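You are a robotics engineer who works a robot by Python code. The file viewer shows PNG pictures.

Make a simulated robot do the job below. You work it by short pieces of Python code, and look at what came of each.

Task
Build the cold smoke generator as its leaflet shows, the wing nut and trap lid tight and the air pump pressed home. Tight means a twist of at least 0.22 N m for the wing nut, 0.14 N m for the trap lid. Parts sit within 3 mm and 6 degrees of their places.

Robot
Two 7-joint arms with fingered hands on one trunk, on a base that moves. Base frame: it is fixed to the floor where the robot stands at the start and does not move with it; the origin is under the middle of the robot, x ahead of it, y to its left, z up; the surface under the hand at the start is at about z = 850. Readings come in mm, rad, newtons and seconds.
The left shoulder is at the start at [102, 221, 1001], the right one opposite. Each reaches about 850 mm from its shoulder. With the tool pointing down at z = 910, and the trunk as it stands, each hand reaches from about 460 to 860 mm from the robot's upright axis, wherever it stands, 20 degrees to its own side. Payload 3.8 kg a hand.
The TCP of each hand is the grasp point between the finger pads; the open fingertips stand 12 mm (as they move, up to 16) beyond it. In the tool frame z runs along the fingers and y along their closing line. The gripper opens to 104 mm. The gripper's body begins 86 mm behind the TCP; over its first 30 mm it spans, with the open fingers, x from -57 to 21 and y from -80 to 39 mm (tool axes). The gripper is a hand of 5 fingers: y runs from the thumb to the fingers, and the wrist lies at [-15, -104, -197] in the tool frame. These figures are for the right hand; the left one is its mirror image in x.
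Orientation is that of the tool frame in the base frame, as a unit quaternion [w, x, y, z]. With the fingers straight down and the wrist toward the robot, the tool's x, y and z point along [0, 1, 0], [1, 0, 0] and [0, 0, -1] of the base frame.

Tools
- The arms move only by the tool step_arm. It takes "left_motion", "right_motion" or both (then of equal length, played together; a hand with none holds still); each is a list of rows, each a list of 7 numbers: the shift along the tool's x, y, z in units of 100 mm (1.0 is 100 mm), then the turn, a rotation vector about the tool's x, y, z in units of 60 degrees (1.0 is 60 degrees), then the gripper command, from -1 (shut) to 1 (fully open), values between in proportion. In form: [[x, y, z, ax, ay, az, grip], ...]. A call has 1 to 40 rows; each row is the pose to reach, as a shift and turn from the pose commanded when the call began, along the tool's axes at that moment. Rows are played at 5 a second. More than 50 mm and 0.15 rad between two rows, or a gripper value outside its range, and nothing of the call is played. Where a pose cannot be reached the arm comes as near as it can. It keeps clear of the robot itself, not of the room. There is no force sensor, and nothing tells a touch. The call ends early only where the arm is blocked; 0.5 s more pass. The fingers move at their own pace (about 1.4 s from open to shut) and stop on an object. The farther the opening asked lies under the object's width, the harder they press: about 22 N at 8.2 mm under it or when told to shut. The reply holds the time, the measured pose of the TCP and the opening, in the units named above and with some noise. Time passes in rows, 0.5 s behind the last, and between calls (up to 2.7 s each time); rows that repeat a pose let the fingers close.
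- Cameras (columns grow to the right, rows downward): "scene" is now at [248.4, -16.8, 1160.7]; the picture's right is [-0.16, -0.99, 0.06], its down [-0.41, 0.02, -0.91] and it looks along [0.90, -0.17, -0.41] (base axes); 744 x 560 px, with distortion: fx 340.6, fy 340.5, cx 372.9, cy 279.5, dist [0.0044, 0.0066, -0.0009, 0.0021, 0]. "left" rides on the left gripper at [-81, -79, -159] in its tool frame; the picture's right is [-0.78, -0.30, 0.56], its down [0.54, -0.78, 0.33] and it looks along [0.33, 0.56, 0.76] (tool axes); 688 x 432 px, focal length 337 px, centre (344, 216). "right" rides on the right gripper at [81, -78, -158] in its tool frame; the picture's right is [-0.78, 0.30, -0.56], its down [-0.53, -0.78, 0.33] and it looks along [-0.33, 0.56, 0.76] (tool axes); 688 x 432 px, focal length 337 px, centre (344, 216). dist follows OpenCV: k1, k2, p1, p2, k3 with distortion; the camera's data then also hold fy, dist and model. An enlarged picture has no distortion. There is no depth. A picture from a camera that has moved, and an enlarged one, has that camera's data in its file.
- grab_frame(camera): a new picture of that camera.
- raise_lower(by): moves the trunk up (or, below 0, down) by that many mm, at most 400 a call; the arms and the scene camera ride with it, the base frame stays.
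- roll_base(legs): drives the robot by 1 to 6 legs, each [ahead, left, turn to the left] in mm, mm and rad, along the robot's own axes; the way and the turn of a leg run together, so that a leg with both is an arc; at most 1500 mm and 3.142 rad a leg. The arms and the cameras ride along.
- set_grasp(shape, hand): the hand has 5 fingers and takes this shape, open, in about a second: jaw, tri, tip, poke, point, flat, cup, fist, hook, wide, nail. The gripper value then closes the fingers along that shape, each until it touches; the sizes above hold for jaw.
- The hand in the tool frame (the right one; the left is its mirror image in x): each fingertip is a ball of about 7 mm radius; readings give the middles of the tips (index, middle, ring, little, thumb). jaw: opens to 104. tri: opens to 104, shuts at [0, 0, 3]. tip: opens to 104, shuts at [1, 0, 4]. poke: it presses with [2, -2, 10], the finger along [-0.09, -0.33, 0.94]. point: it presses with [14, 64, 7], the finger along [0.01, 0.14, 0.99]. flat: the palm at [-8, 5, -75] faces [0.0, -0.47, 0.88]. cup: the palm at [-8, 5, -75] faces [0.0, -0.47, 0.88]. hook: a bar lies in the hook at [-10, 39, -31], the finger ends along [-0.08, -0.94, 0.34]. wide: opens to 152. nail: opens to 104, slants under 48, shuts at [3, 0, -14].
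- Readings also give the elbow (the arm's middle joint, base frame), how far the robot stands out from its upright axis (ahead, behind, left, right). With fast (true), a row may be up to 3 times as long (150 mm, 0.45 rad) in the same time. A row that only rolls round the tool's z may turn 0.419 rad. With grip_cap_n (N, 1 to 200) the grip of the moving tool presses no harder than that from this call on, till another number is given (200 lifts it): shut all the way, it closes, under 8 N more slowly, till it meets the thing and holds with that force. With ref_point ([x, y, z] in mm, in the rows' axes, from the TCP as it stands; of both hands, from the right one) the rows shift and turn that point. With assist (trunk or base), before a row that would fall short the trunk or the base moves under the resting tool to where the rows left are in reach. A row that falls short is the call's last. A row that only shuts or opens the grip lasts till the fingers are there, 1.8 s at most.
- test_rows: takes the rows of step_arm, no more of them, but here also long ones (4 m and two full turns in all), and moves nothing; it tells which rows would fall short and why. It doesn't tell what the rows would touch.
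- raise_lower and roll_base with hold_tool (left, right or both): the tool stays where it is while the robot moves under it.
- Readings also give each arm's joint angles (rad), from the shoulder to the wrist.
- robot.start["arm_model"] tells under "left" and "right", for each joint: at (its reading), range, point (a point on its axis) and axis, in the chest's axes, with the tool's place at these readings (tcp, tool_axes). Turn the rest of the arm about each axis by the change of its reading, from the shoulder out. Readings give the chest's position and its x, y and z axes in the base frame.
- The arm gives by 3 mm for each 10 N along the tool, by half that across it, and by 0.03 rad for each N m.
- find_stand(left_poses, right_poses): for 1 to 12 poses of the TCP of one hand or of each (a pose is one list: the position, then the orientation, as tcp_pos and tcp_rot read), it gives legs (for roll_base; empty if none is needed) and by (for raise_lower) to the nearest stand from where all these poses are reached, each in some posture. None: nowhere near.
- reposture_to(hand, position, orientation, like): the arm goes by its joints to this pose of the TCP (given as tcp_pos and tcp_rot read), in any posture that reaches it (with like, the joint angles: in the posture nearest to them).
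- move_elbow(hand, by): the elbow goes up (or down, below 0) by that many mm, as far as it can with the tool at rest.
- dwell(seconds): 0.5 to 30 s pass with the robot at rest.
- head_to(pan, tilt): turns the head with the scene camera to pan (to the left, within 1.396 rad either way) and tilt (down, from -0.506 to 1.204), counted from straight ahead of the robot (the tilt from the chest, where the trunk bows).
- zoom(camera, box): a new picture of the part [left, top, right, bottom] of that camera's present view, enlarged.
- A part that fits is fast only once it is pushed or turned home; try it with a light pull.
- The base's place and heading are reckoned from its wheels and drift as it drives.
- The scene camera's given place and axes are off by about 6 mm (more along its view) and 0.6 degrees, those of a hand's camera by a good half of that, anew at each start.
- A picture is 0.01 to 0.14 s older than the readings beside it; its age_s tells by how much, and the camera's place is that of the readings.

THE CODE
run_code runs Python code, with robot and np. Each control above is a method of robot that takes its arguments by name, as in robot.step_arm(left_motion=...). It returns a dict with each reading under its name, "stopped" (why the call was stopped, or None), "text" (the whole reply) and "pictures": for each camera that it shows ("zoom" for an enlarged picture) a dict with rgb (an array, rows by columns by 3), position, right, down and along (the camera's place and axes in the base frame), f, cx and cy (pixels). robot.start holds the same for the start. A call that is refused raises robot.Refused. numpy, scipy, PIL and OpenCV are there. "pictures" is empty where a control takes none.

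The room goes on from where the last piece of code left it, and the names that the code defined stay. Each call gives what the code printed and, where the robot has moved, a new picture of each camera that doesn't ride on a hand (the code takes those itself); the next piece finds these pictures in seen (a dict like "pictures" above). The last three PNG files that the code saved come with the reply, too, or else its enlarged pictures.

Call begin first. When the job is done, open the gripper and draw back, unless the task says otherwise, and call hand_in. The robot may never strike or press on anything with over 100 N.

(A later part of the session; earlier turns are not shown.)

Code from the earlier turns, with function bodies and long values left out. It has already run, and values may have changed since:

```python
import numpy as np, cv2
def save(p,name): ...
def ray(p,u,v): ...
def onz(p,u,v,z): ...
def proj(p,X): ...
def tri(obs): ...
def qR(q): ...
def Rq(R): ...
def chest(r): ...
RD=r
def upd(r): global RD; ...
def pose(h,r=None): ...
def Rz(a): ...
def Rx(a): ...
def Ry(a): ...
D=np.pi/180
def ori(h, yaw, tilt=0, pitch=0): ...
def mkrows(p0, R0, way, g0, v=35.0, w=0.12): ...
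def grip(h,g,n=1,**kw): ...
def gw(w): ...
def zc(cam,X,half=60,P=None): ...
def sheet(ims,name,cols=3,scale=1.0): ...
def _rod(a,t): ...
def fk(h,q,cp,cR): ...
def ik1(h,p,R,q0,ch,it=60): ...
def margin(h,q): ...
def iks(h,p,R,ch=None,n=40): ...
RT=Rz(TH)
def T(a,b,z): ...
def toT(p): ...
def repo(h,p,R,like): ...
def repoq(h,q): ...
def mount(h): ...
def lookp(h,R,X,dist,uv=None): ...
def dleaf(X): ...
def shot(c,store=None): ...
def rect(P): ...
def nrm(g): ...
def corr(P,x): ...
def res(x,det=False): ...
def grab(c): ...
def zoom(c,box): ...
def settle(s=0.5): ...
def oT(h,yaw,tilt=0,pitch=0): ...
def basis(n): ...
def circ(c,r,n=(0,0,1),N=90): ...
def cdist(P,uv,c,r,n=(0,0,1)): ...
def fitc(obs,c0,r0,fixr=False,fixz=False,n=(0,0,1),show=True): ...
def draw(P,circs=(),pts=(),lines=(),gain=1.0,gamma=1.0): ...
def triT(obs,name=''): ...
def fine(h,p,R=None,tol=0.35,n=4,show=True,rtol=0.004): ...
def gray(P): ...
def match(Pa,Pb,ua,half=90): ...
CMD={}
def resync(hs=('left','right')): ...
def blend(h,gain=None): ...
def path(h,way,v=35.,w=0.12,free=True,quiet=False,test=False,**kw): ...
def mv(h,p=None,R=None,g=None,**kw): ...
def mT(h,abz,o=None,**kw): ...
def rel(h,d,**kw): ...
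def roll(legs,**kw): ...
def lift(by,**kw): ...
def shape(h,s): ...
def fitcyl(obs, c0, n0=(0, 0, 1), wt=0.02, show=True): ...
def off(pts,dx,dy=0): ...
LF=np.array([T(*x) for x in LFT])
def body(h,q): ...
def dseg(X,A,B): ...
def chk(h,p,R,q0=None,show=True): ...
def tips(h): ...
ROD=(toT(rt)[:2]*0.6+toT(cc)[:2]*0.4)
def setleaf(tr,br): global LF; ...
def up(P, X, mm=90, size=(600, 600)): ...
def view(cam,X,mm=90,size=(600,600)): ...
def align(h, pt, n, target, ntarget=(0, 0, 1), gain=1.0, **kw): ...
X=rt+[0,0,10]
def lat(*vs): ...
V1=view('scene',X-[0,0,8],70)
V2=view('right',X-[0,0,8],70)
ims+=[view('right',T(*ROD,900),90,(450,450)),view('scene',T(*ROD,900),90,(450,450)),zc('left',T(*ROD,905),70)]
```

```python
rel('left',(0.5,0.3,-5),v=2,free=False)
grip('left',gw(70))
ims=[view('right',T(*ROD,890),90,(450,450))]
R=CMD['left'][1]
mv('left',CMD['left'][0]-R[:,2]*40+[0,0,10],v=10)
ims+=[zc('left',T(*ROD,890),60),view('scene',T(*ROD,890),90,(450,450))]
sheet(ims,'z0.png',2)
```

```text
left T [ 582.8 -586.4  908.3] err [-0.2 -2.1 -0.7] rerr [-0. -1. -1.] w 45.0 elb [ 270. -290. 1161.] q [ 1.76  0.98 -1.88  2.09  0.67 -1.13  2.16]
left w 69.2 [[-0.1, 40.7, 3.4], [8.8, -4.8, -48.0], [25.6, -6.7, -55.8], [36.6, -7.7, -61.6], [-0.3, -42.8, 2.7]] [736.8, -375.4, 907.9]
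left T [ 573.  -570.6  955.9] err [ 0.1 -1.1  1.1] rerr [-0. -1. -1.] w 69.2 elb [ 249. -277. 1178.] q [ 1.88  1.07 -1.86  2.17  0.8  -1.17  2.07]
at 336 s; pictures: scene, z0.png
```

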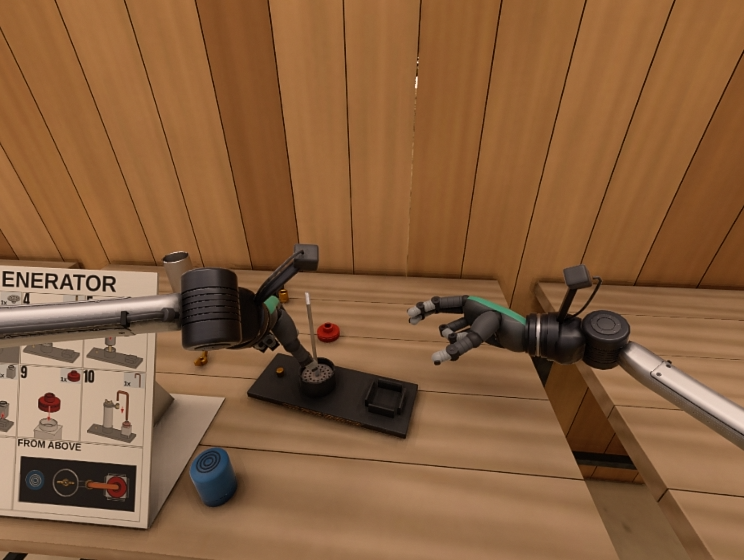

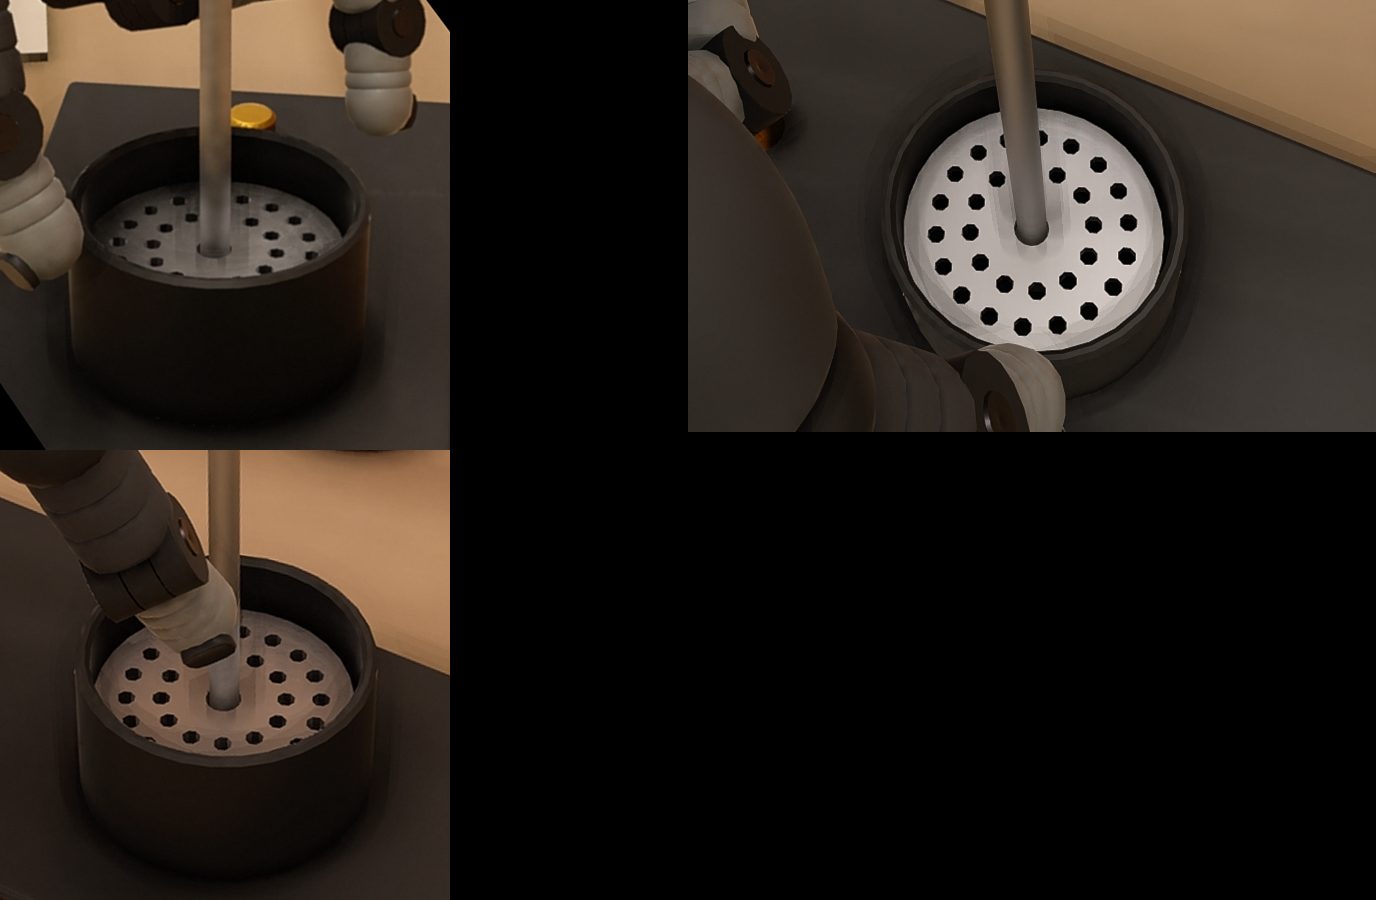

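```python
mv('left',CMD['left'][0]+T(-12,22,150),v=20)
mT('left',(560,-540,1260),(0,10))
mT('right',(560,-900,1150),(20,40))
mT('right',(480,-1000,1320),(20,15))
def chest_at(a,b,z=1162,hd=0):
    pit=np.interp(z,[1015,1162,1234,1330],[0.33,0.129,0.061,0.01]);x=np.interp(z,[1015,1162,1234,1330],[64,4,-15,-26])
    R=RT@Rz(hd*D);return T(a,b,0)+R@np.array([x,0,z]),R@Ry(pit)
def body_(h,q,ch):
    p,R,pts,axs=fk(h,q,*ch);s=1 if h=='right' else -1
    sp=[('tips',(0,30,0),12),('tips',(0,-30,0),12),('palm',(-18*s,20,-70),42),('palm',(-15*s,-40,-105),42),('flange',(-15*s,-71,-153),45),('cam',(81*s,-80,-165),33),('cam',(40*s,-78,-160),20)]
    out=[(n,p+R@np.array(c),r) for n,c,r in sp]+[('wrist',pts[5]+axs[5]*t,38) for t in (-25,0,25)]
    out+=[('fore',pts[3]+(pts[5]-pts[3])*t,45-12*t) for t in np.linspace(0.1,0.9,7)]+[('elbow',pts[3],65)]
    return out
QN={'left':[1.9,0.9,-1.5,1.4,1.9,-1.2,0.2],'right':[1.5,0.9,-1.1,1.4,1.6,-1.2,0.3]}
def survey(h,abzs,os_,stands):
    for st in stands:
        for o in os_:
            ch=chest_at(*st);res_=[]
            for abz in abzs:
                q,ok=ik1(h,T(*abz),oT(h,*o),QN[h],ch);B=body_(h,q,ch)
                res_.append((ok,round(margin(h,q).min(),2),int(margin(h,q).argmin())+1,min((round(float(dleaf(c)[0]-r)),n) for n,c,r in B)))
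            if all(r[0] for r in res_): print(h,st,o,[r[1:] for r in res_])
survey('left',[(634,-97,972),(634,-97,1110)],[(-80,0),(-95,0),(-110,0),(-70,10)],[(50,-120,1162),(50,-120,1100),(50,-200,1162),(110,-280,1162),(110,-280,1234)])
survey('right',[(634,-97,972),(634,-97,1110)],[(-40,0),(-60,0),(-80,0)],[(50,250,1162),(50,350,1162),(50,350,1234),(50,150,1300)])
```

```text
left T [ 559.9 -547.7 1105.3] err [-1.1  0.1  0.3] rerr [-0. -1. -1.] w 69.3 elb [ 222. -265. 1220.] q [ 2.12  1.14 -1.66  2.15  1.2  -1.35  1.81]
left T [ 559.9 -539.7 1261.3] err [-0.1  0.3  1.3] rerr [-2.  1.  1.] w 69.3 elb [ 249. -304. 1278.] q [ 2.33  0.91 -1.51  1.61  1.67 -1.52  0.8 ]
right T [ 559.4 -900.2 1152.3] err [-0.6 -0.2  2.3] rerr [ 7. -4. -6.] w 82.7 elb [  250. -1208.  1143.] q [ 1.5   1.1  -0.92  1.73  1.92 -1.2   0.53]
right T [ 479.9 -998.6 1320.8] err [-0.1  1.4  0.8] rerr [ 2. -1.  3.] w 82.7 elb [  254. -1193.  1231.] q [ 2.07  1.01 -0.88  1.52  1.8  -1.86  0.45]
left (50, -120, 1162) (-80, 0) [(np.float64(0.87), 2, (18, 'cam')), (np.float64(0.65), 6, (120, 'cam'))]
left (50, -120, 1162) (-95, 0) [(np.float64(0.69), 6, (38, 'cam')), (np.float64(0.47), 6, (126, 'fore'))]
left (50, -120, 1162) (-110, 0) [(np.float64(0.48), 6, (62, 'fore')), (np.float64(0.24), 6, (103, 'fore'))]
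left (50, -120, 1162) (-70, 10) [(np.float64(0.84), 2, (38, 'cam')), (np.float64(0.62), 6, (123, 'tips'))]
left (50, -120, 1100) (-80, 0) [(np.float64(0.79), 6, (18, 'cam')), (np.float64(0.55), 6, (120, 'cam'))]
left (50, -120, 1100) (-95, 0) [(np.float64(0.63), 6, (38, 'cam')), (np.float64(0.39), 6, (111, 'fore'))]
left (50, -120, 1100) (-110, 0) [(np.float64(0.44), 6, (66, 'cam')), (np.float64(0.18), 6, (87, 'fore'))]
left (50, -120, 1100) (-70, 10) [(np.float64(0.78), 6, (38, 'cam')), (np.float64(0.53), 6, (123, 'tips'))]
left (50, -200, 1162) (-80, 0) [(np.float64(0.81), 6, (18, 'cam')), (np.float64(0.58), 6, (120, 'cam'))]
left (50, -200, 1162) (-95, 0) [(np.float64(0.63), 6, (38, 'cam')), (np.float64(0.4), 6, (111, 'fore'))]
left (50, -200, 1162) (-110, 0) [(np.float64(0.43), 6, (47, 'fore')), (np.float64(0.19), 6, (95, 'fore'))]
left (50, -200, 1162) (-70, 10) [(np.float64(0.78), 6, (38, 'cam')), (np.float64(0.55), 6, (122, 'fore'))]
left (110, -280, 1162) (-80, 0) [(np.float64(0.81), 6, (18, 'cam')), (np.float64(0.55), 6, (118, 'fore'))]
left (110, -280, 1162) (-95, 0) [(np.float64(0.63), 6, (38, 'cam')), (np.float64(0.39), 6, (109, 'fore'))]
left (110, -280, 1162) (-110, 0) [(np.float64(0.45), 6, (56, 'fore')), (np.float64(0.22), 6, (97, 'fore'))]
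left (110, -280, 1162) (-70, 10) [(np.float64(0.78), 6, (38, 'cam')), (np.float64(0.53), 6, (118, 'fore'))]
left (110, -280, 1234) (-80, 0) [(np.float64(0.85), 5, (18, 'cam')), (np.float64(0.68), 6, (120, 'cam'))]
left (110, -280, 1234) (-95, 0) [(np.float64(0.73), 6, (38, 'cam')), (np.float64(0.51), 6, (126, 'palm'))]
left (110, -280, 1234) (-110, 0) [(np.float64(0.53), 6, (57, 'fore')), (np.float64(0.33), 6, (120, 'palm'))]
left (110, -280, 1234) (-70, 10) [(np.float64(0.79), 5, (38, 'cam')), (np.float64(0.66), 6, (123, 'tips'))]
right (50, 250, 1162) (-40, 0) [(np.float64(0.5), 6, (-2, 'fore')), (np.float64(0.28), 6, (92, 'palm'))]
right (50, 250, 1162) (-60, 0) [(np.float64(0.28), 6, (-1, 'fore')), (np.float64(0.09), 6, (92, 'fore'))]
right (50, 250, 1162) (-80, 0) [(np.float64(0.09), 6, (-9, 'fore')), (np.float64(0.02), 6, (97, 'palm'))]
right (50, 350, 1162) (-40, 0) [(np.float64(0.65), 6, (2, 'fore')), (np.float64(0.4), 6, (92, 'palm'))]
right (50, 350, 1162) (-60, 0) [(np.float64(0.43), 6, (-3, 'fore')), (np.float64(0.22), 6, (96, 'fore'))]
right (50, 350, 1162) (-80, 0) [(np.float64(0.23), 6, (-9, 'fore')), (np.float64(0.05), 6, (87, 'fore'))]
right (50, 350, 1234) (-40, 0) [(np.float64(0.81), 6, (13, 'fore')), (np.float64(0.56), 6, (92, 'palm'))]
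right (50, 350, 1234) (-60, 0) [(np.float64(0.58), 6, (9, 'fore')), (np.float64(0.36), 6, (98, 'palm'))]
right (50, 350, 1234) (-80, 0) [(np.float64(0.38), 6, (10, 'fore')), (np.float64(0.18), 6, (97, 'palm'))]
right (50, 150, 1300) (-40, 0) [(np.float64(0.62), 6, (8, 'wrist')), (np.float64(0.42), 6, (92, 'palm'))]
right (50, 150, 1300) (-60, 0) [(np.float64(0.42), 6, (19, 'fore')), (np.float64(0.22), 6, (98, 'palm'))]
right (50, 150, 1300) (-80, 0) [(np.float64(0.26), 6, (22, 'fore')), (np.float64(0.05), 6, (97, 'palm'))]
at 343 s; pictures: scene
```

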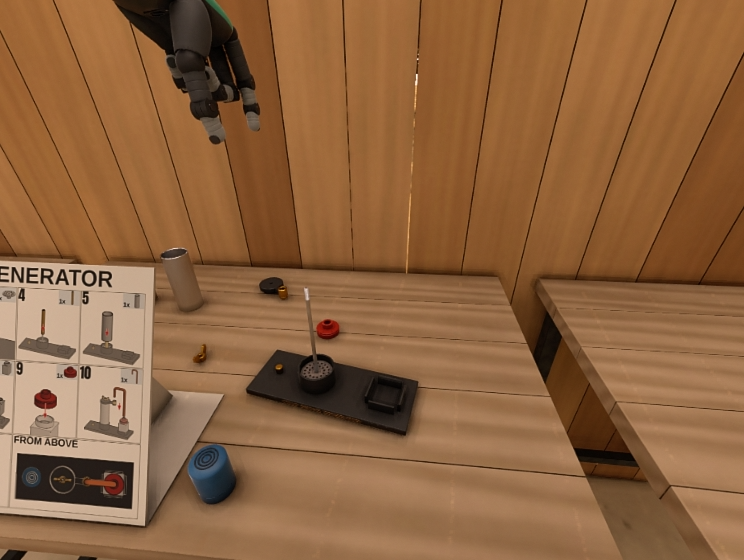

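```python
roll([[0,0,-0.012],[5,615,0]])
upd(robot.head_to(pan=0.1,tilt=0.55));settle()
S=grab('scene')
shape('left','tri')
mT('left',(620,80,1200),(-40,20))
mT('left',(620,20,1070),(-40,28));settle()
b1w=grab('left');b1=zc('left',T(634,-97,975),40,b1w)
sheet([b1w,b1],'z0.png',2)
```

```text
robot T [  41.884 -102.987    0.337] [577.0, 373.0, 501.0, 528.0]
left T [ 621.7   76.6 1200.5] err [ 1.7 -3.4  0.5] rerr [-1.  0.  1.] w 103.8 elb [ 310.  291. 1236.] q [ 2.02  0.7  -1.38  1.08  2.06 -1.47 -0.1 ]
left T [ 619.    19.3 1069. ] err [-1.  -0.7 -1. ] rerr [-1. -1. -1.] w 103.8 elb [ 313.  303. 1171.] q [ 1.78  0.76 -1.43  1.3   2.1  -1.18 -0.06]
at 355 s; pictures: scene, z0.png
```

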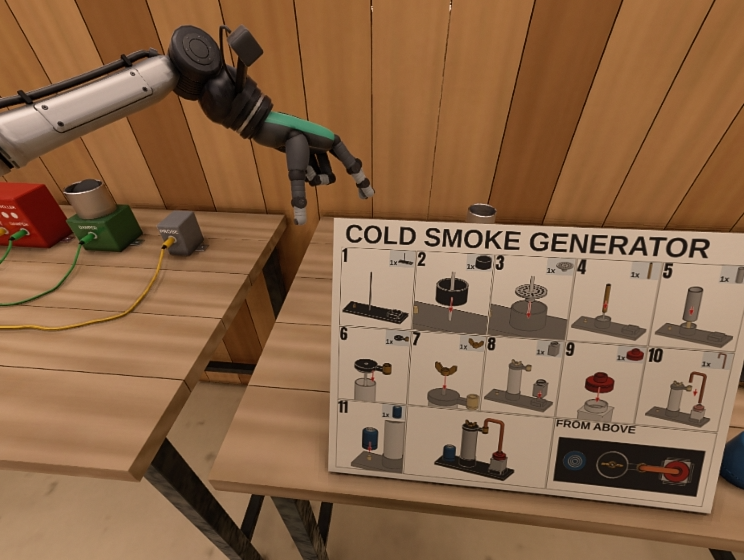

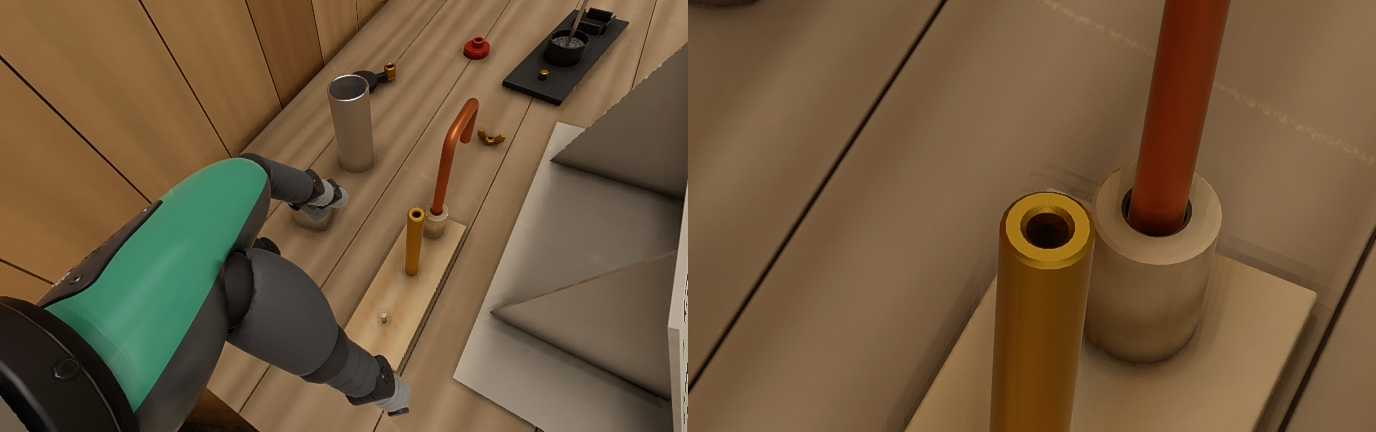

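```python
def setleaf2(bl,br):
    global LF
    bl=np.array(bl);br=np.array(br);e=(br-bl);e/=np.linalg.norm(e);nrm_=np.array([-e[1],e[0],0])
    LF=np.array([bl+nrm_*130+[0,0,277],br+nrm_*130+[0,0,277],br,bl]);print(toT(LF).round())
setleaf2(onz(S,328,471,853),onz(S,711,514,853));print(toT(onz(S,334,218,1127)))
bt=onz(b1,1048-688,228,983);print(toT(bt))
sock=onz(b1,1159-688,210,892);print('socket',toT(sock))
OBST={'pipe':((*toT(sock)[:2],880),(*toT(sock)[:2],1040),6)}
Rb=oT('left',-108,0)
for z in [1100,1030,972]: chk('left',np.r_[bt[:2],z],Rb)
```

```text
[[ 478.   -8. 1130.]
 [ 485. -430. 1130.]
 [ 355. -432.  853.]
 [ 348.  -10.  853.]]
[ 474.197  -13.282 1127.   ]
[628.366 -90.896 983.   ]
socket [ 631.335 -164.146  892.   ]
ik True [ 1.9   0.02 -1.35  0.44  2.1  -1.73 -1.34] m 0.28 elb [ 372.  102. 1214.] wr [ 675.    4. 1297.] leaf (96, 'fore') {'pipe': (50, 'tips')}
ik True [ 1.77  0.13 -1.38  0.66  2.08 -1.59 -1.31] m 0.42 elb [ 378.  136. 1175.] wr [ 675.    4. 1227.] leaf (75, 'fore') {'pipe': (14, 'tips')}
ik True [ 1.67  0.16 -1.4   0.72  2.06 -1.51 -1.35] m 0.50 elb [ 378.  145. 1147.] wr [ 675.    4. 1169.] leaf (61, 'fore') {'pipe': (1, 'palm')}
at 355 s; pictures: none, as the robot has not moved
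```

```python
Rb=oT('left',-105,0)
mT('left',(630,0,1120),(-70,10),g=gw(30))
mv('left',np.r_[bt[:2],1090],Rb)
mv('left',np.r_[bt[:2],1025]+T(0,8,0),Rb,v=15);settle()
b2w=grab('left');b2=zc('left',bt,45,b2w)
sheet([b2w,b2],'z0.png',2)
print(RD['left_fingertips'])
```

```text
left T [ 629.6   -2.1 1119.2] err [-0.4 -2.1 -0.8] rerr [-3. -3. -5.] w 33.0 elb [ 352.  235. 1205.] q [ 1.88  0.48 -1.35  0.97  2.06 -1.49 -0.61]
left T [ 628.5  -92.1 1090.5] err [ 0.1 -1.2  0.5] rerr [-1. -4. -1.] w 30.4 elb [ 373.  127. 1205.] q [ 1.86  0.1  -1.32  0.59  2.07 -1.66 -1.24]
left T [ 630.5  -83.  1025.4] err [ 2.2 -0.1  0.4] rerr [ 1. -2.  1.] w 30.4 elb [ 376.  153. 1172.] q [ 1.76  0.2  -1.38  0.75  2.08 -1.55 -1.25]
[[-9.1, 21.8, 4.2], [8.9, 21.9, 3.9], [25.6, -6.7, -55.8], [37.0, -8.2, -61.6], [-0.7, -23.2, 2.5]]
at 360 s; pictures: scene, z0.png
```

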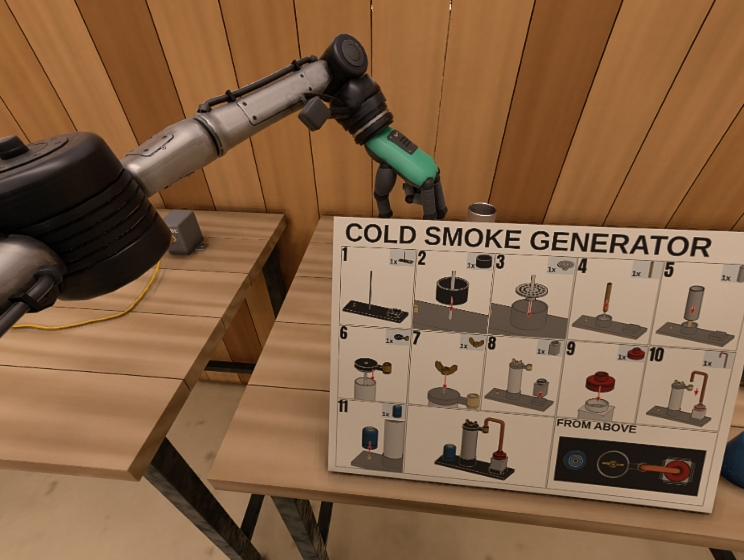

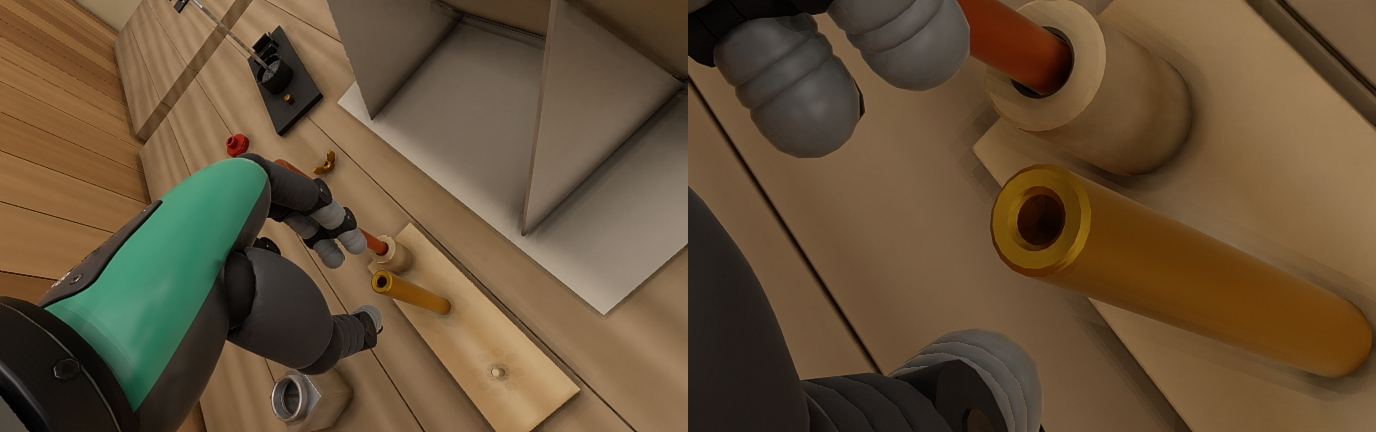

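```python
bt2=triT([(b1,360,228),(b2,352,219)],'brass top')
print(toT(onz(b2,352,219,983)),toT(onz(b2,642,335,861)),toT(onz(b1w,411,271,861)))
print('dia',112*np.linalg.norm(bt2-b2['position'])/b2['f'])
print(proj(b2,tips('left')[[0,1,4]])+[688,0])
save({'rgb':draw(b2,[(bt2,7.5)]+[(t,7,t-b2['position']) for t in tips('left')[[0,1,4]]])},'z0.png')
```

```text
brass top [626.05 -85.91 990.73] [0.37 0.37]
[627.708 -89.778 983.   ] [627.249 -90.28  861.   ] [628.376 -90.142 861.   ]
dia 15.439119792749674
[[907.091  28.343]
 [795.496  98.563]
 [966.599 394.492]]
at 360 s; pictures: z0.png
```

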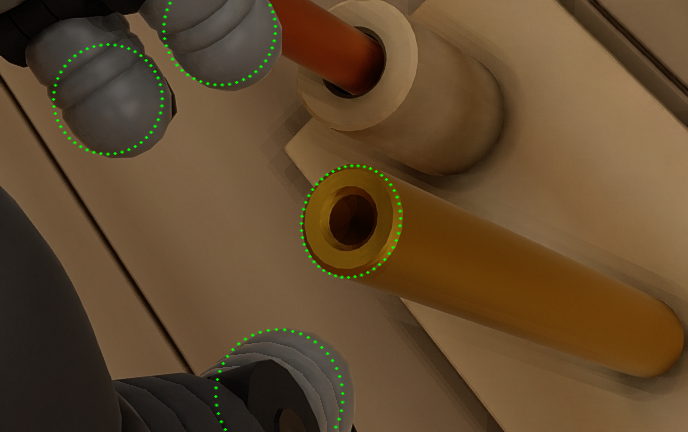

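```python
pb=T(627.8,-90.2,973.5)-Rb@np.array([0,1.0,0])
mv('left',pb+[0,0,35],Rb,v=10)
mv('left',pb,Rb,v=8)
a1=zc('left',pb,70)
grip('left',gw(20));grip('left',-1,grip_cap_n=14)
a2=zc('left',pb,70)
sheet([a1,a2],'z0.png',2)
```

```text
left T [ 628.6  -88.4 1008.1] err [ 0.5  0.8 -0.4] rerr [0. 0. 1.] w 30.4 elb [ 377.  153. 1163.] q [ 1.73  0.2  -1.38  0.78  2.06 -1.52 -1.25]
left T [629.1 -89.3 973.7] err [ 1.1 -0.   0.2] rerr [0. 0. 1.] w 30.4 elb [ 376.  154. 1143.] q [ 1.67  0.21 -1.38  0.79  2.03 -1.47 -1.27]
left w 18.6 [[-8.6, 16.2, 4.0], [9.2, 16.5, 4.3], [25.2, -7.0, -55.1], [36.1, -7.9, -63.0], [-0.1, -17.7, 3.5]] [625.5, 111.3, 973.8]
left w 9.5 [[-9.5, 11.0, 4.5], [9.4, 10.0, 2.6], [25.2, -6.7, -56.7], [35.5, -7.7, -62.3], [0.2, -11.5, 3.1]] [625.6, 111.3, 973.6]
at 365 s; pictures: scene, z0.png
```

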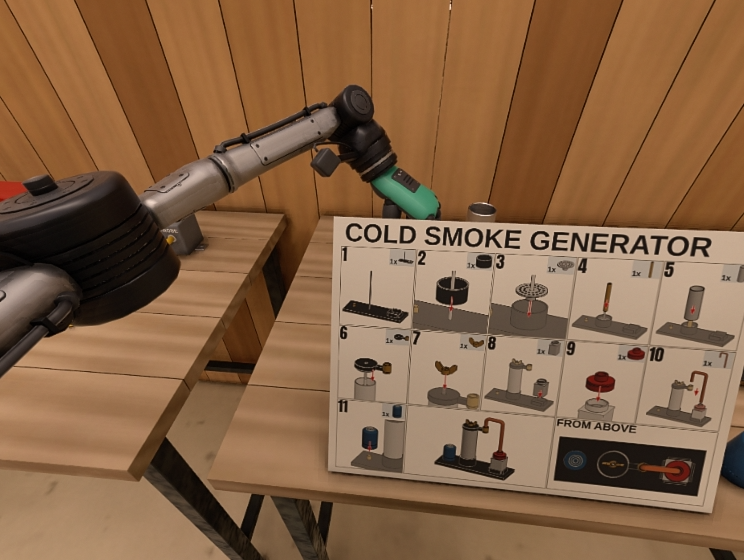

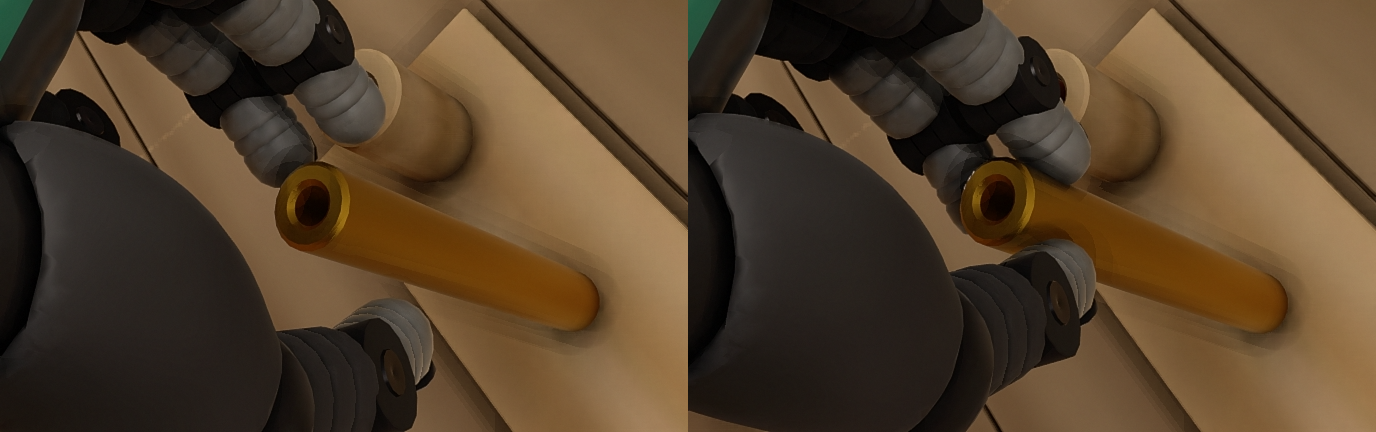

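```python
ims=[]
for dz in [12,25,35]:
    rel('left',(0,0,dz),v=4)
    ims.append(zc('left',CMD['left'][0]-[0,0,50],90))
sheet(ims,'z0.png',2)
print(RD['left_fingertips'])
```

```text
left T [628.7 -90.3 986.5] err [ 0.4 -1.   1. ] rerr [-1. -2.  1.] w 7.4 elb [ 379.  158. 1148.] q [ 1.68  0.21 -1.37  0.8   2.03 -1.49 -1.26]
left T [ 628.4  -89.4 1010.5] err [ 0.1 -0.  -0.2] rerr [-0. -2.  1.] w 7.5 elb [ 381.  153. 1159.] q [ 1.72  0.19 -1.35  0.78  2.03 -1.53 -1.24]
left T [ 627.6  -89.8 1047. ] err [-0.8 -0.4  1.3] rerr [ 2. -2.  0.] w 7.2 elb [ 376.  147. 1181.] q [ 1.79  0.17 -1.37  0.73  2.08 -1.57 -1.23]
[[-9.0, 11.5, 3.3], [9.4, 10.0, 2.6], [25.3, -5.1, -64.7], [37.3, -6.2, -71.6], [0.0, -9.5, 3.2]]
at 370 s; pictures: scene, z0.png
```

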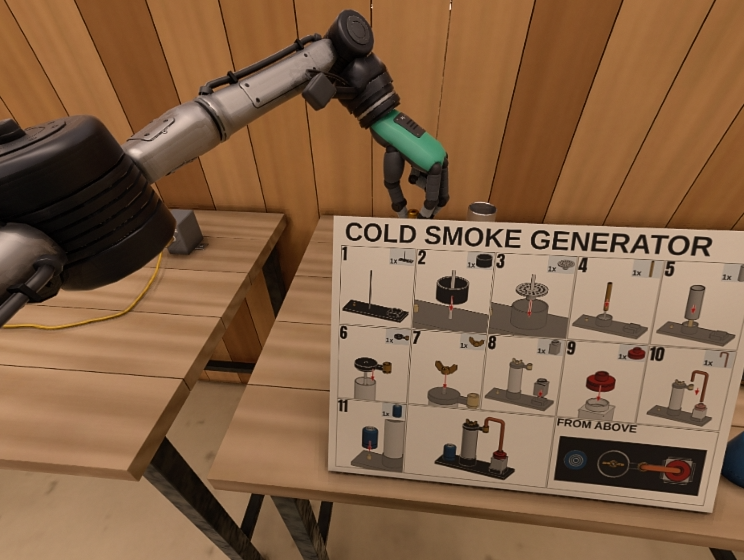

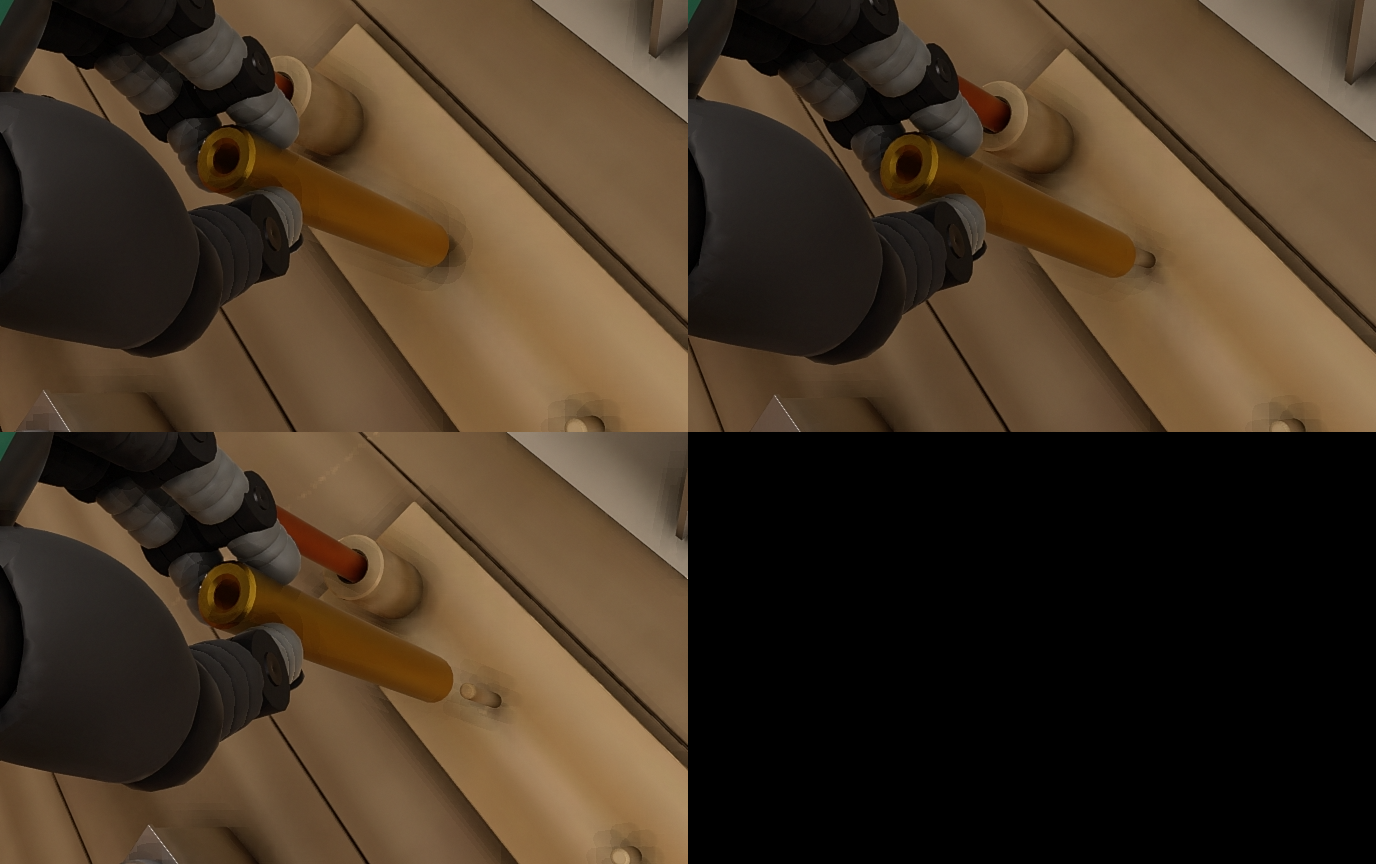

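```python
rel('left',(0,50,60),v=15)
mT('left',(610,30,1200),(-60,0),v=25,w=0.1)
mT('left',(595,40,1275),(10,0),v=25,w=0.1)
roll([[0,-625,0]])
upd(robot.head_to(pan=0.1,tilt=0.35));settle()
S=grab('scene')
Zt=zc('scene',T(*ROD,1049),47,S);save(Zt,'z0.png')
print(toT(RD['left_tcp_pos']),RD['left_fingertips'])
```

```text
left T [ 627.8  -38.  1105.4] err [-0.4  1.5 -0.5] rerr [-1. -1.  0.] w 7.7 elb [ 370.  163. 1207.] q [ 1.88  0.23 -1.31  0.68  2.08 -1.72 -1.25]
left T [ 610.9   31.1 1199.5] err [ 0.9  1.1 -0.5] rerr [-6.  1.  4.] w 8.1 elb [ 319.  274. 1246.] q [ 2.08  0.64 -1.39  1.21  1.98 -1.44 -0.37]
left T [ 595.3   39.8 1274.9] err [ 0.3 -0.2 -0.1] rerr [0. 3. 2.] w 8.1 elb [ 288.  250. 1323.] q [ 2.41  0.54 -1.62  1.34  1.57 -1.64  0.92]
robot T [  53.466 -723.726    0.332] [606.0, 373.0, 413.0, 530.0]
[ 606.39  -582.653 1275.4  ] [[-9.2, 10.6, 3.2], [9.2, 9.9, 2.6], [25.3, -5.1, -64.7], [37.3, -6.2, -71.6], [0.3, -11.1, 3.5]]
at 382 s; pictures: scene, z0.png
```

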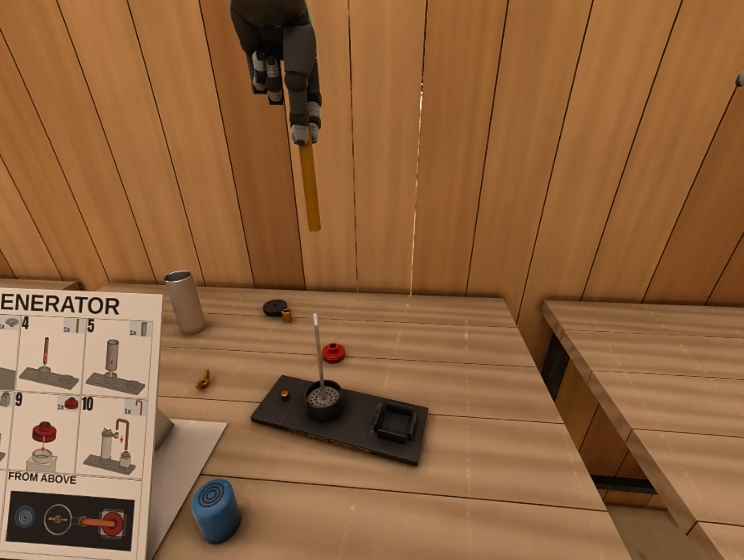

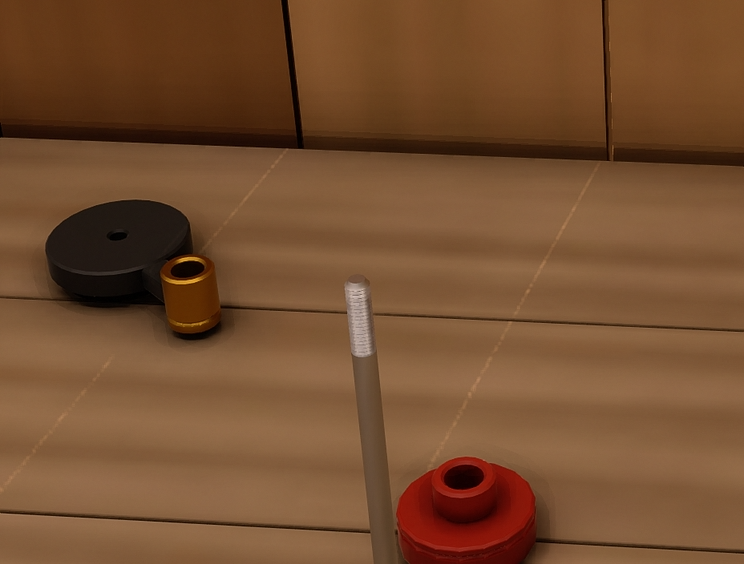

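```python
rt=onz(Zt,357,279,1049.3);ROD=toT(rt)[:2];print(ROD)
setleaf([490,-432],[358,-432,853])
OBST={'rod':((*ROD,862),(*ROD,1049),3),'pump':((410,-495,850),(410,-495,895),25)}
R=oT('right',20,75);p=lookp('right',R,T(*ROD,1075),350,(170,190));print(toT(p))
mv('right',p+T(-20,-80,130),R)
mv('right',p,R)
Rb=oT('left',15,0)
chk('left',T(*ROD,995),Rb)
mv('left',T(*ROD,1049+20+112.5)-Rb@np.array([0,1.0,0]),Rb,v=20);settle()
X=T(*ROD,1110)
V1=view('scene',X,200,(500,900));V2=view('right',X,200,(500,900))
sheet([V1,V2],'z0.png',2)
```

```text
[ 586.169 -582.494]
[ 585.465 -777.082 1003.909]
right T [ 566.4 -855.7 1135.3] err [0.9 1.4 1.4] rerr [ 2. -4. -1.] w 82.7 elb [  238. -1202.  1101.] q [ 1.22  1.16 -0.91  1.72  2.49 -0.87  0.34]
right T [ 585.7 -778.3 1003.4] err [ 0.2 -1.3 -0.5] rerr [-0. -2. -1.] w 82.7 elb [  269. -1159.  1043.] q [ 1.02  0.93 -1.    1.64  2.4  -0.69  0.13]
ik True [ 2.1   0.77 -1.89  1.96  1.16 -1.34  1.5 ] m 0.56 elb [ 312. -315. 1231.] wr [ 481. -595. 1192.] leaf (83, 'fore') {'rod': (-14, 'palm'), 'pump': (154, 'tips')}
left T [ 583.6 -581.8 1182.3] err [-1.6  0.9  0.8] rerr [ 3. -0.  0.] w 6.9 elb [ 295. -336. 1293.] q [ 2.34  0.69 -1.68  1.7   1.48 -1.59  1.22]
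at 388 s; pictures: scene, z0.png
```

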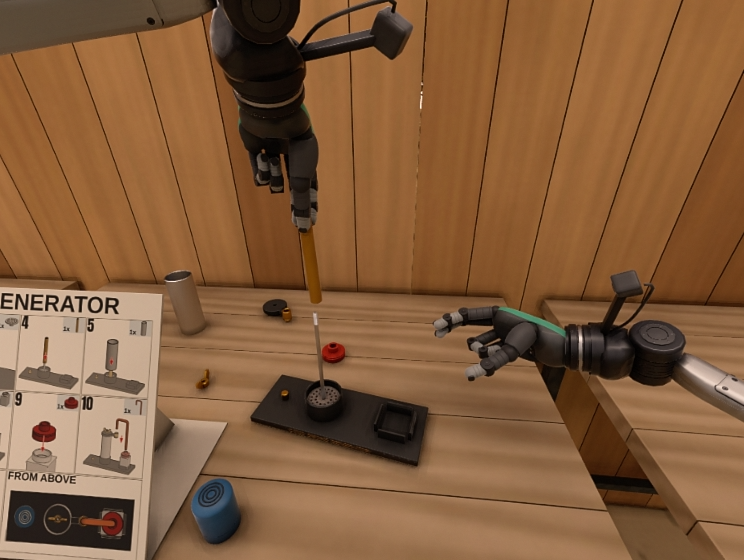

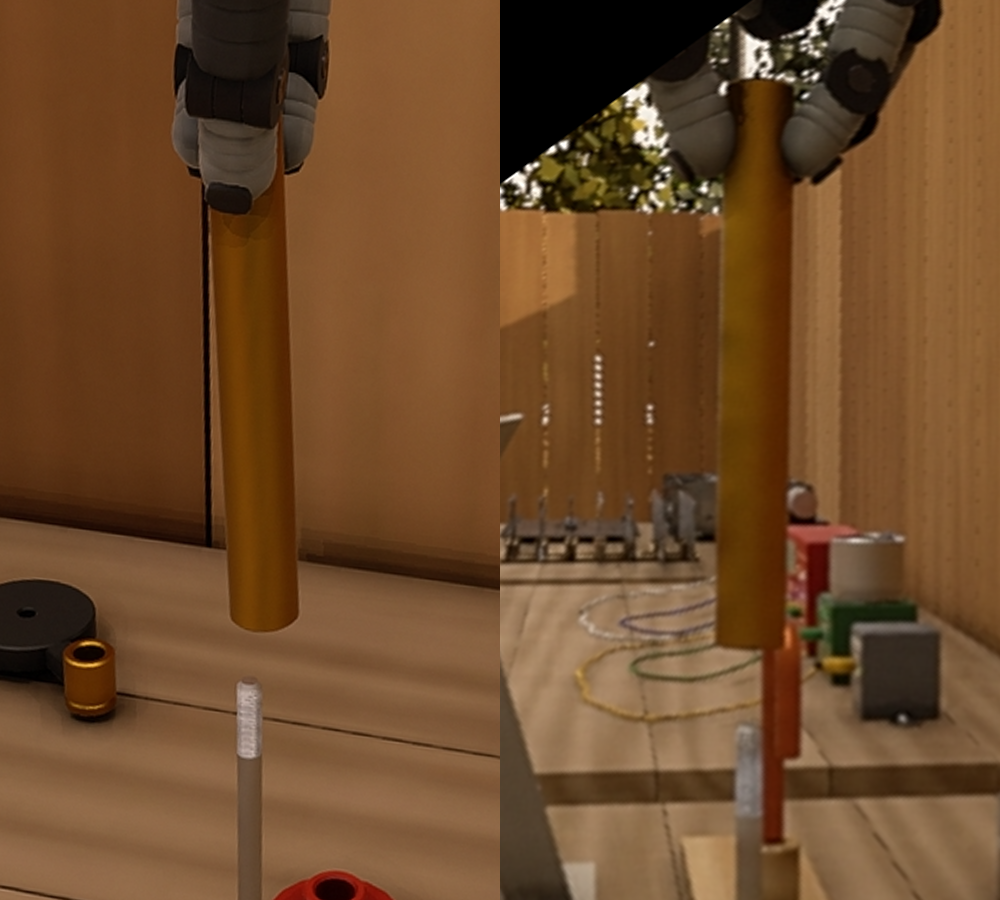

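```python
def line3(obs,name=''):
    N=[];dd=[]
    for P,a,b in obs:
        o,d1=ray(P,*a);_,d2=ray(P,*b);n=np.cross(d1,d2);n/=np.linalg.norm(n);N.append(n);dd.append(n@o)
    N=np.array(N);dd=np.array(dd)
    at=lambda z:np.r_[np.linalg.lstsq(N[:,:2],dd-N[:,2]*z,rcond=None)[0],z]
    n=at(1100)-at(1000);n/=np.linalg.norm(n);print(name,'tilt deg',(toT(n)[:2]/D).round(2));return at,n
ta,tn=line3([(V1,(249.5,260),(264.5,610)),(V2,(257.5,200),(250,640))],'tube')
ra,rn=line3([(V1,(250,690),(250,890)),(V2,(247,735),(248,890))],'rod')
zb=triT([(V1,264.5,618),(V2,250,645)],'tube foot')[2];zt=triT([(V1,250,681),(V2,247,724)],'rod tip')[2]
print(toT(ta(zb)),toT(ra(zt)))
align('left',ta(zb),tn,ra(zt)+[0,0,5],v=6,w=0.02)
X=T(*ROD,1090)
V1=view('scene',X,150,(450,900));V2=view('right',X,150,(450,900))
sheet([V1,V2],'z0.png',2)
```

```text
tube tilt deg [1.22 2.84]
rod tilt deg [-0.37 -0.12]
tube foot [ 585.97 -586.06 1067.2 ] [0.2 0.2]
rod tip [ 585.73 -582.62 1049.17] [0.49 0.49]
[ 585.841 -586.212 1067.197] [ 585.459 -582.722 1049.167]
left T [ 581.9 -584.2 1170.4] err [0.3 0.3 1.5] rerr [-5.  2. -1.] w 7.1 elb [ 297. -336. 1294.] q [ 2.34  0.68 -1.7   1.75  1.44 -1.59  1.25]
at 389 s; pictures: scene, z0.png
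```

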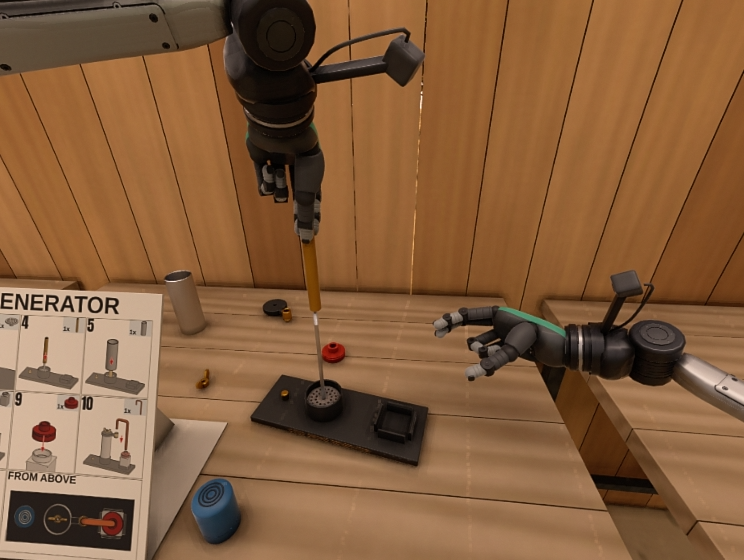

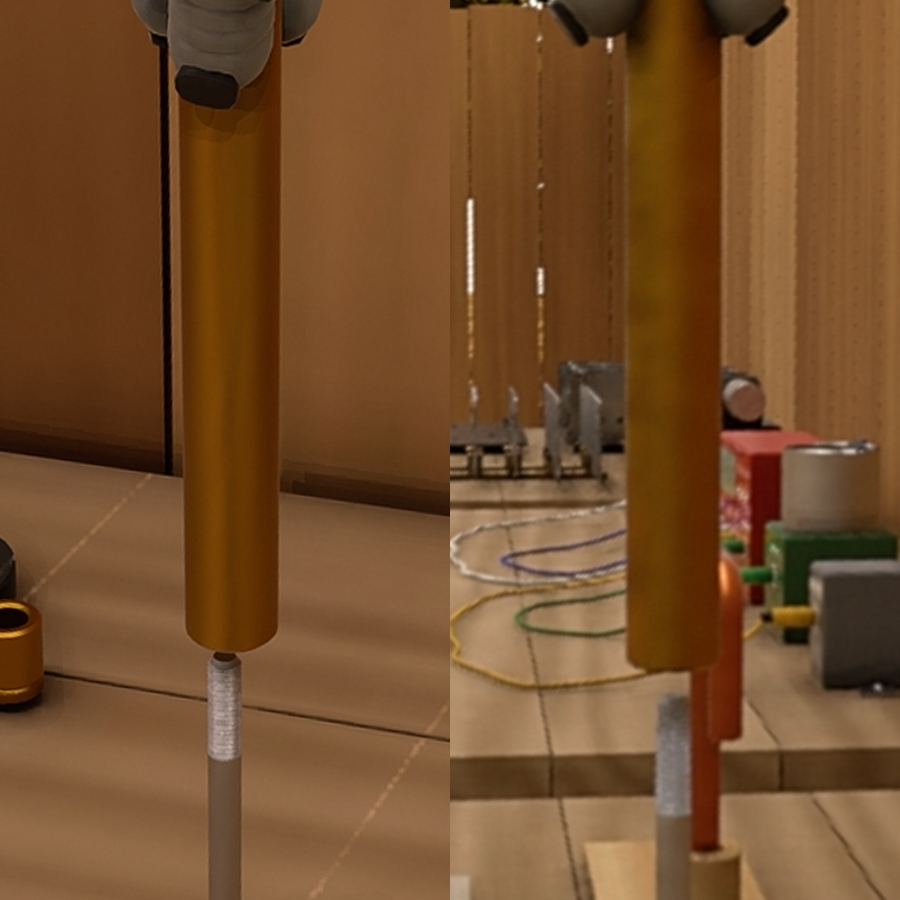

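```python
d=lat((V1,X,-7),(V2,X,0.5))
rel('left',(*d,-2.5),free=False)
X=T(*ROD,1050)
V1=view('scene',X,50,(450,450));V2=view('right',X,50,(450,450))
sheet([V1,V2],'z0.png',2)
```

```text
lat [0.19 1.29]
left T [ 582.4 -581.2 1166.8] err [ 0.6  1.9 -0.1] rerr [-3.  1. -1.] w 7.1 elb [ 296. -334. 1293.] q [ 2.33  0.69 -1.7   1.76  1.43 -1.59  1.25]
at 389 s; pictures: scene, z0.png
```

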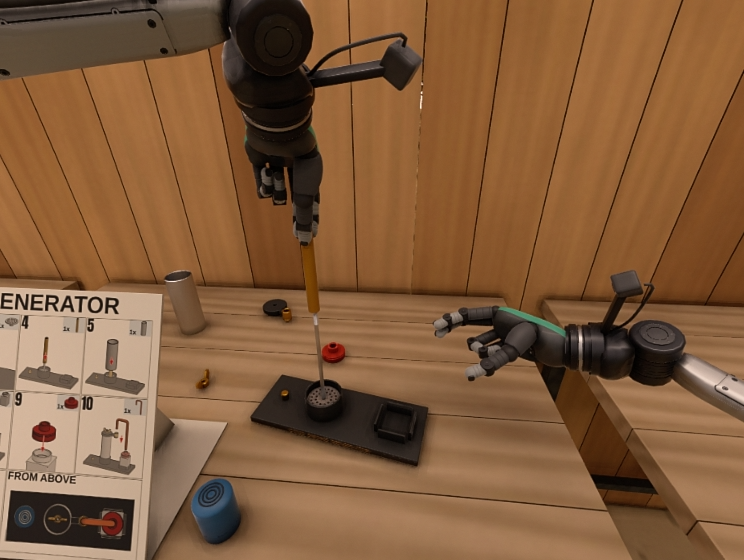

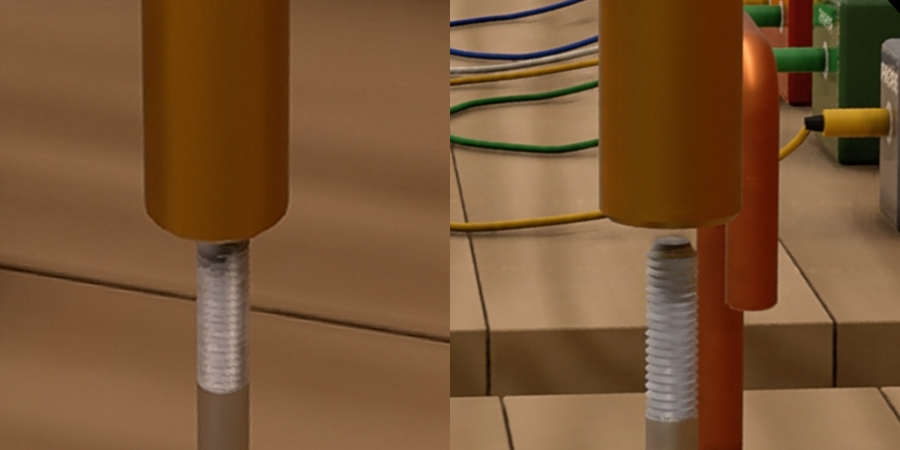

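```python
z0=CMD['left'][0][2]
rel('left',(0.1,-0.6,-0.5),free=False)
rel('left',(0,0,-12),v=2,free=False)
V1=view('scene',T(*ROD,1090),150,(300,600));V2=view('right',T(*ROD,1090),150,(300,600))
sheet([V1,V2],'z0.png',2);print(z0,RD['left_fingertips'])
```

```text
left T [ 582.2 -583.9 1166.1] err [ 0.2 -0.2 -0.3] rerr [-3.  4.  2.] w 7.1 elb [ 296. -335. 1290.] q [ 2.33  0.69 -1.7   1.76  1.43 -1.59  1.25]
left T [ 581.6 -583.1 1152.8] err [-0.3  0.6 -1.6] rerr [-3.  1. -1.] w 6.6 elb [ 299. -333. 1284.] q [ 2.31  0.7  -1.71  1.78  1.41 -1.58  1.27]
1166.8783825706735 [[-9.6, 10.3, 3.9], [8.0, 9.7, 3.5], [25.3, -5.1, -64.7], [37.3, -6.2, -71.6], [0.8, -10.5, 3.3]]
at 391 s; pictures: scene, z0.png
```

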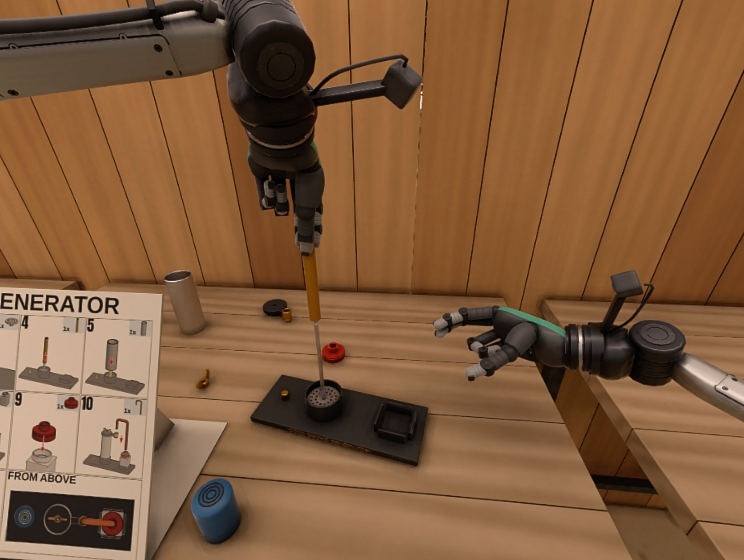

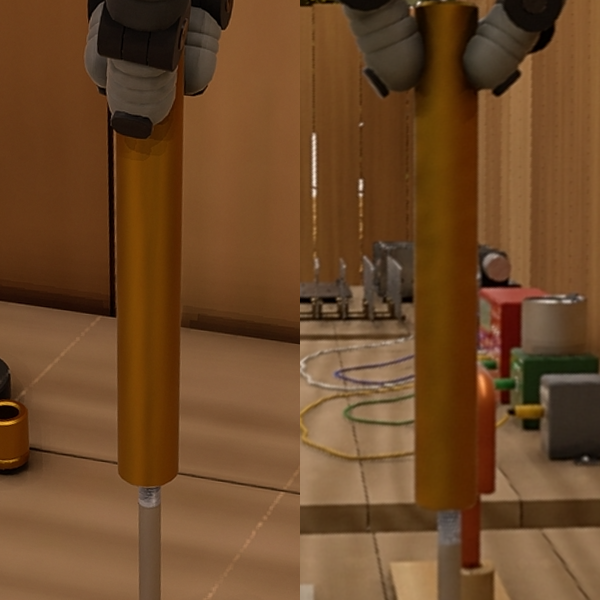

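```python
ims=[]
for z in [1100,1050,1006]:
    mv('left',np.r_[CMD['left'][0][:2],z]+T(0.15,0,0),v=6,free=False)
    ims.append(view('right',T(*ROD,z-50),180,(300,600)))
ims.append(view('scene',T(*ROD,970),200,(300,600)))
sheet(ims,'z0.png',4);print(RD['left_fingertips'])
```

```text
left T [ 582.3 -583.3 1100.9] err [0.2 0.4 0.9] rerr [-3.  4. -0.] w 7.4 elb [ 302. -324. 1269.] q [ 2.25  0.73 -1.77  1.88  1.34 -1.51  1.36]
left T [ 582.7 -582.4 1050.6] err [0.4 1.3 0.6] rerr [-3.  4. -0.] w 7.4 elb [ 305. -318. 1253.] q [ 2.17  0.75 -1.82  1.94  1.24 -1.45  1.44]
left T [ 583.7 -582.7 1004. ] err [ 1.2  1.  -2. ] rerr [-3.  4. -0.] w 7.4 elb [ 316. -319. 1238.] q [ 2.13  0.74 -1.89  1.97  1.16 -1.39  1.5 ]
[[-7.5, 10.7, 3.6], [10.2, 8.9, 2.7], [25.3, -5.1, -64.7], [37.3, -6.2, -71.6], [0.3, -11.0, 3.0]]
at 398 s; pictures: scene, z0.png
```

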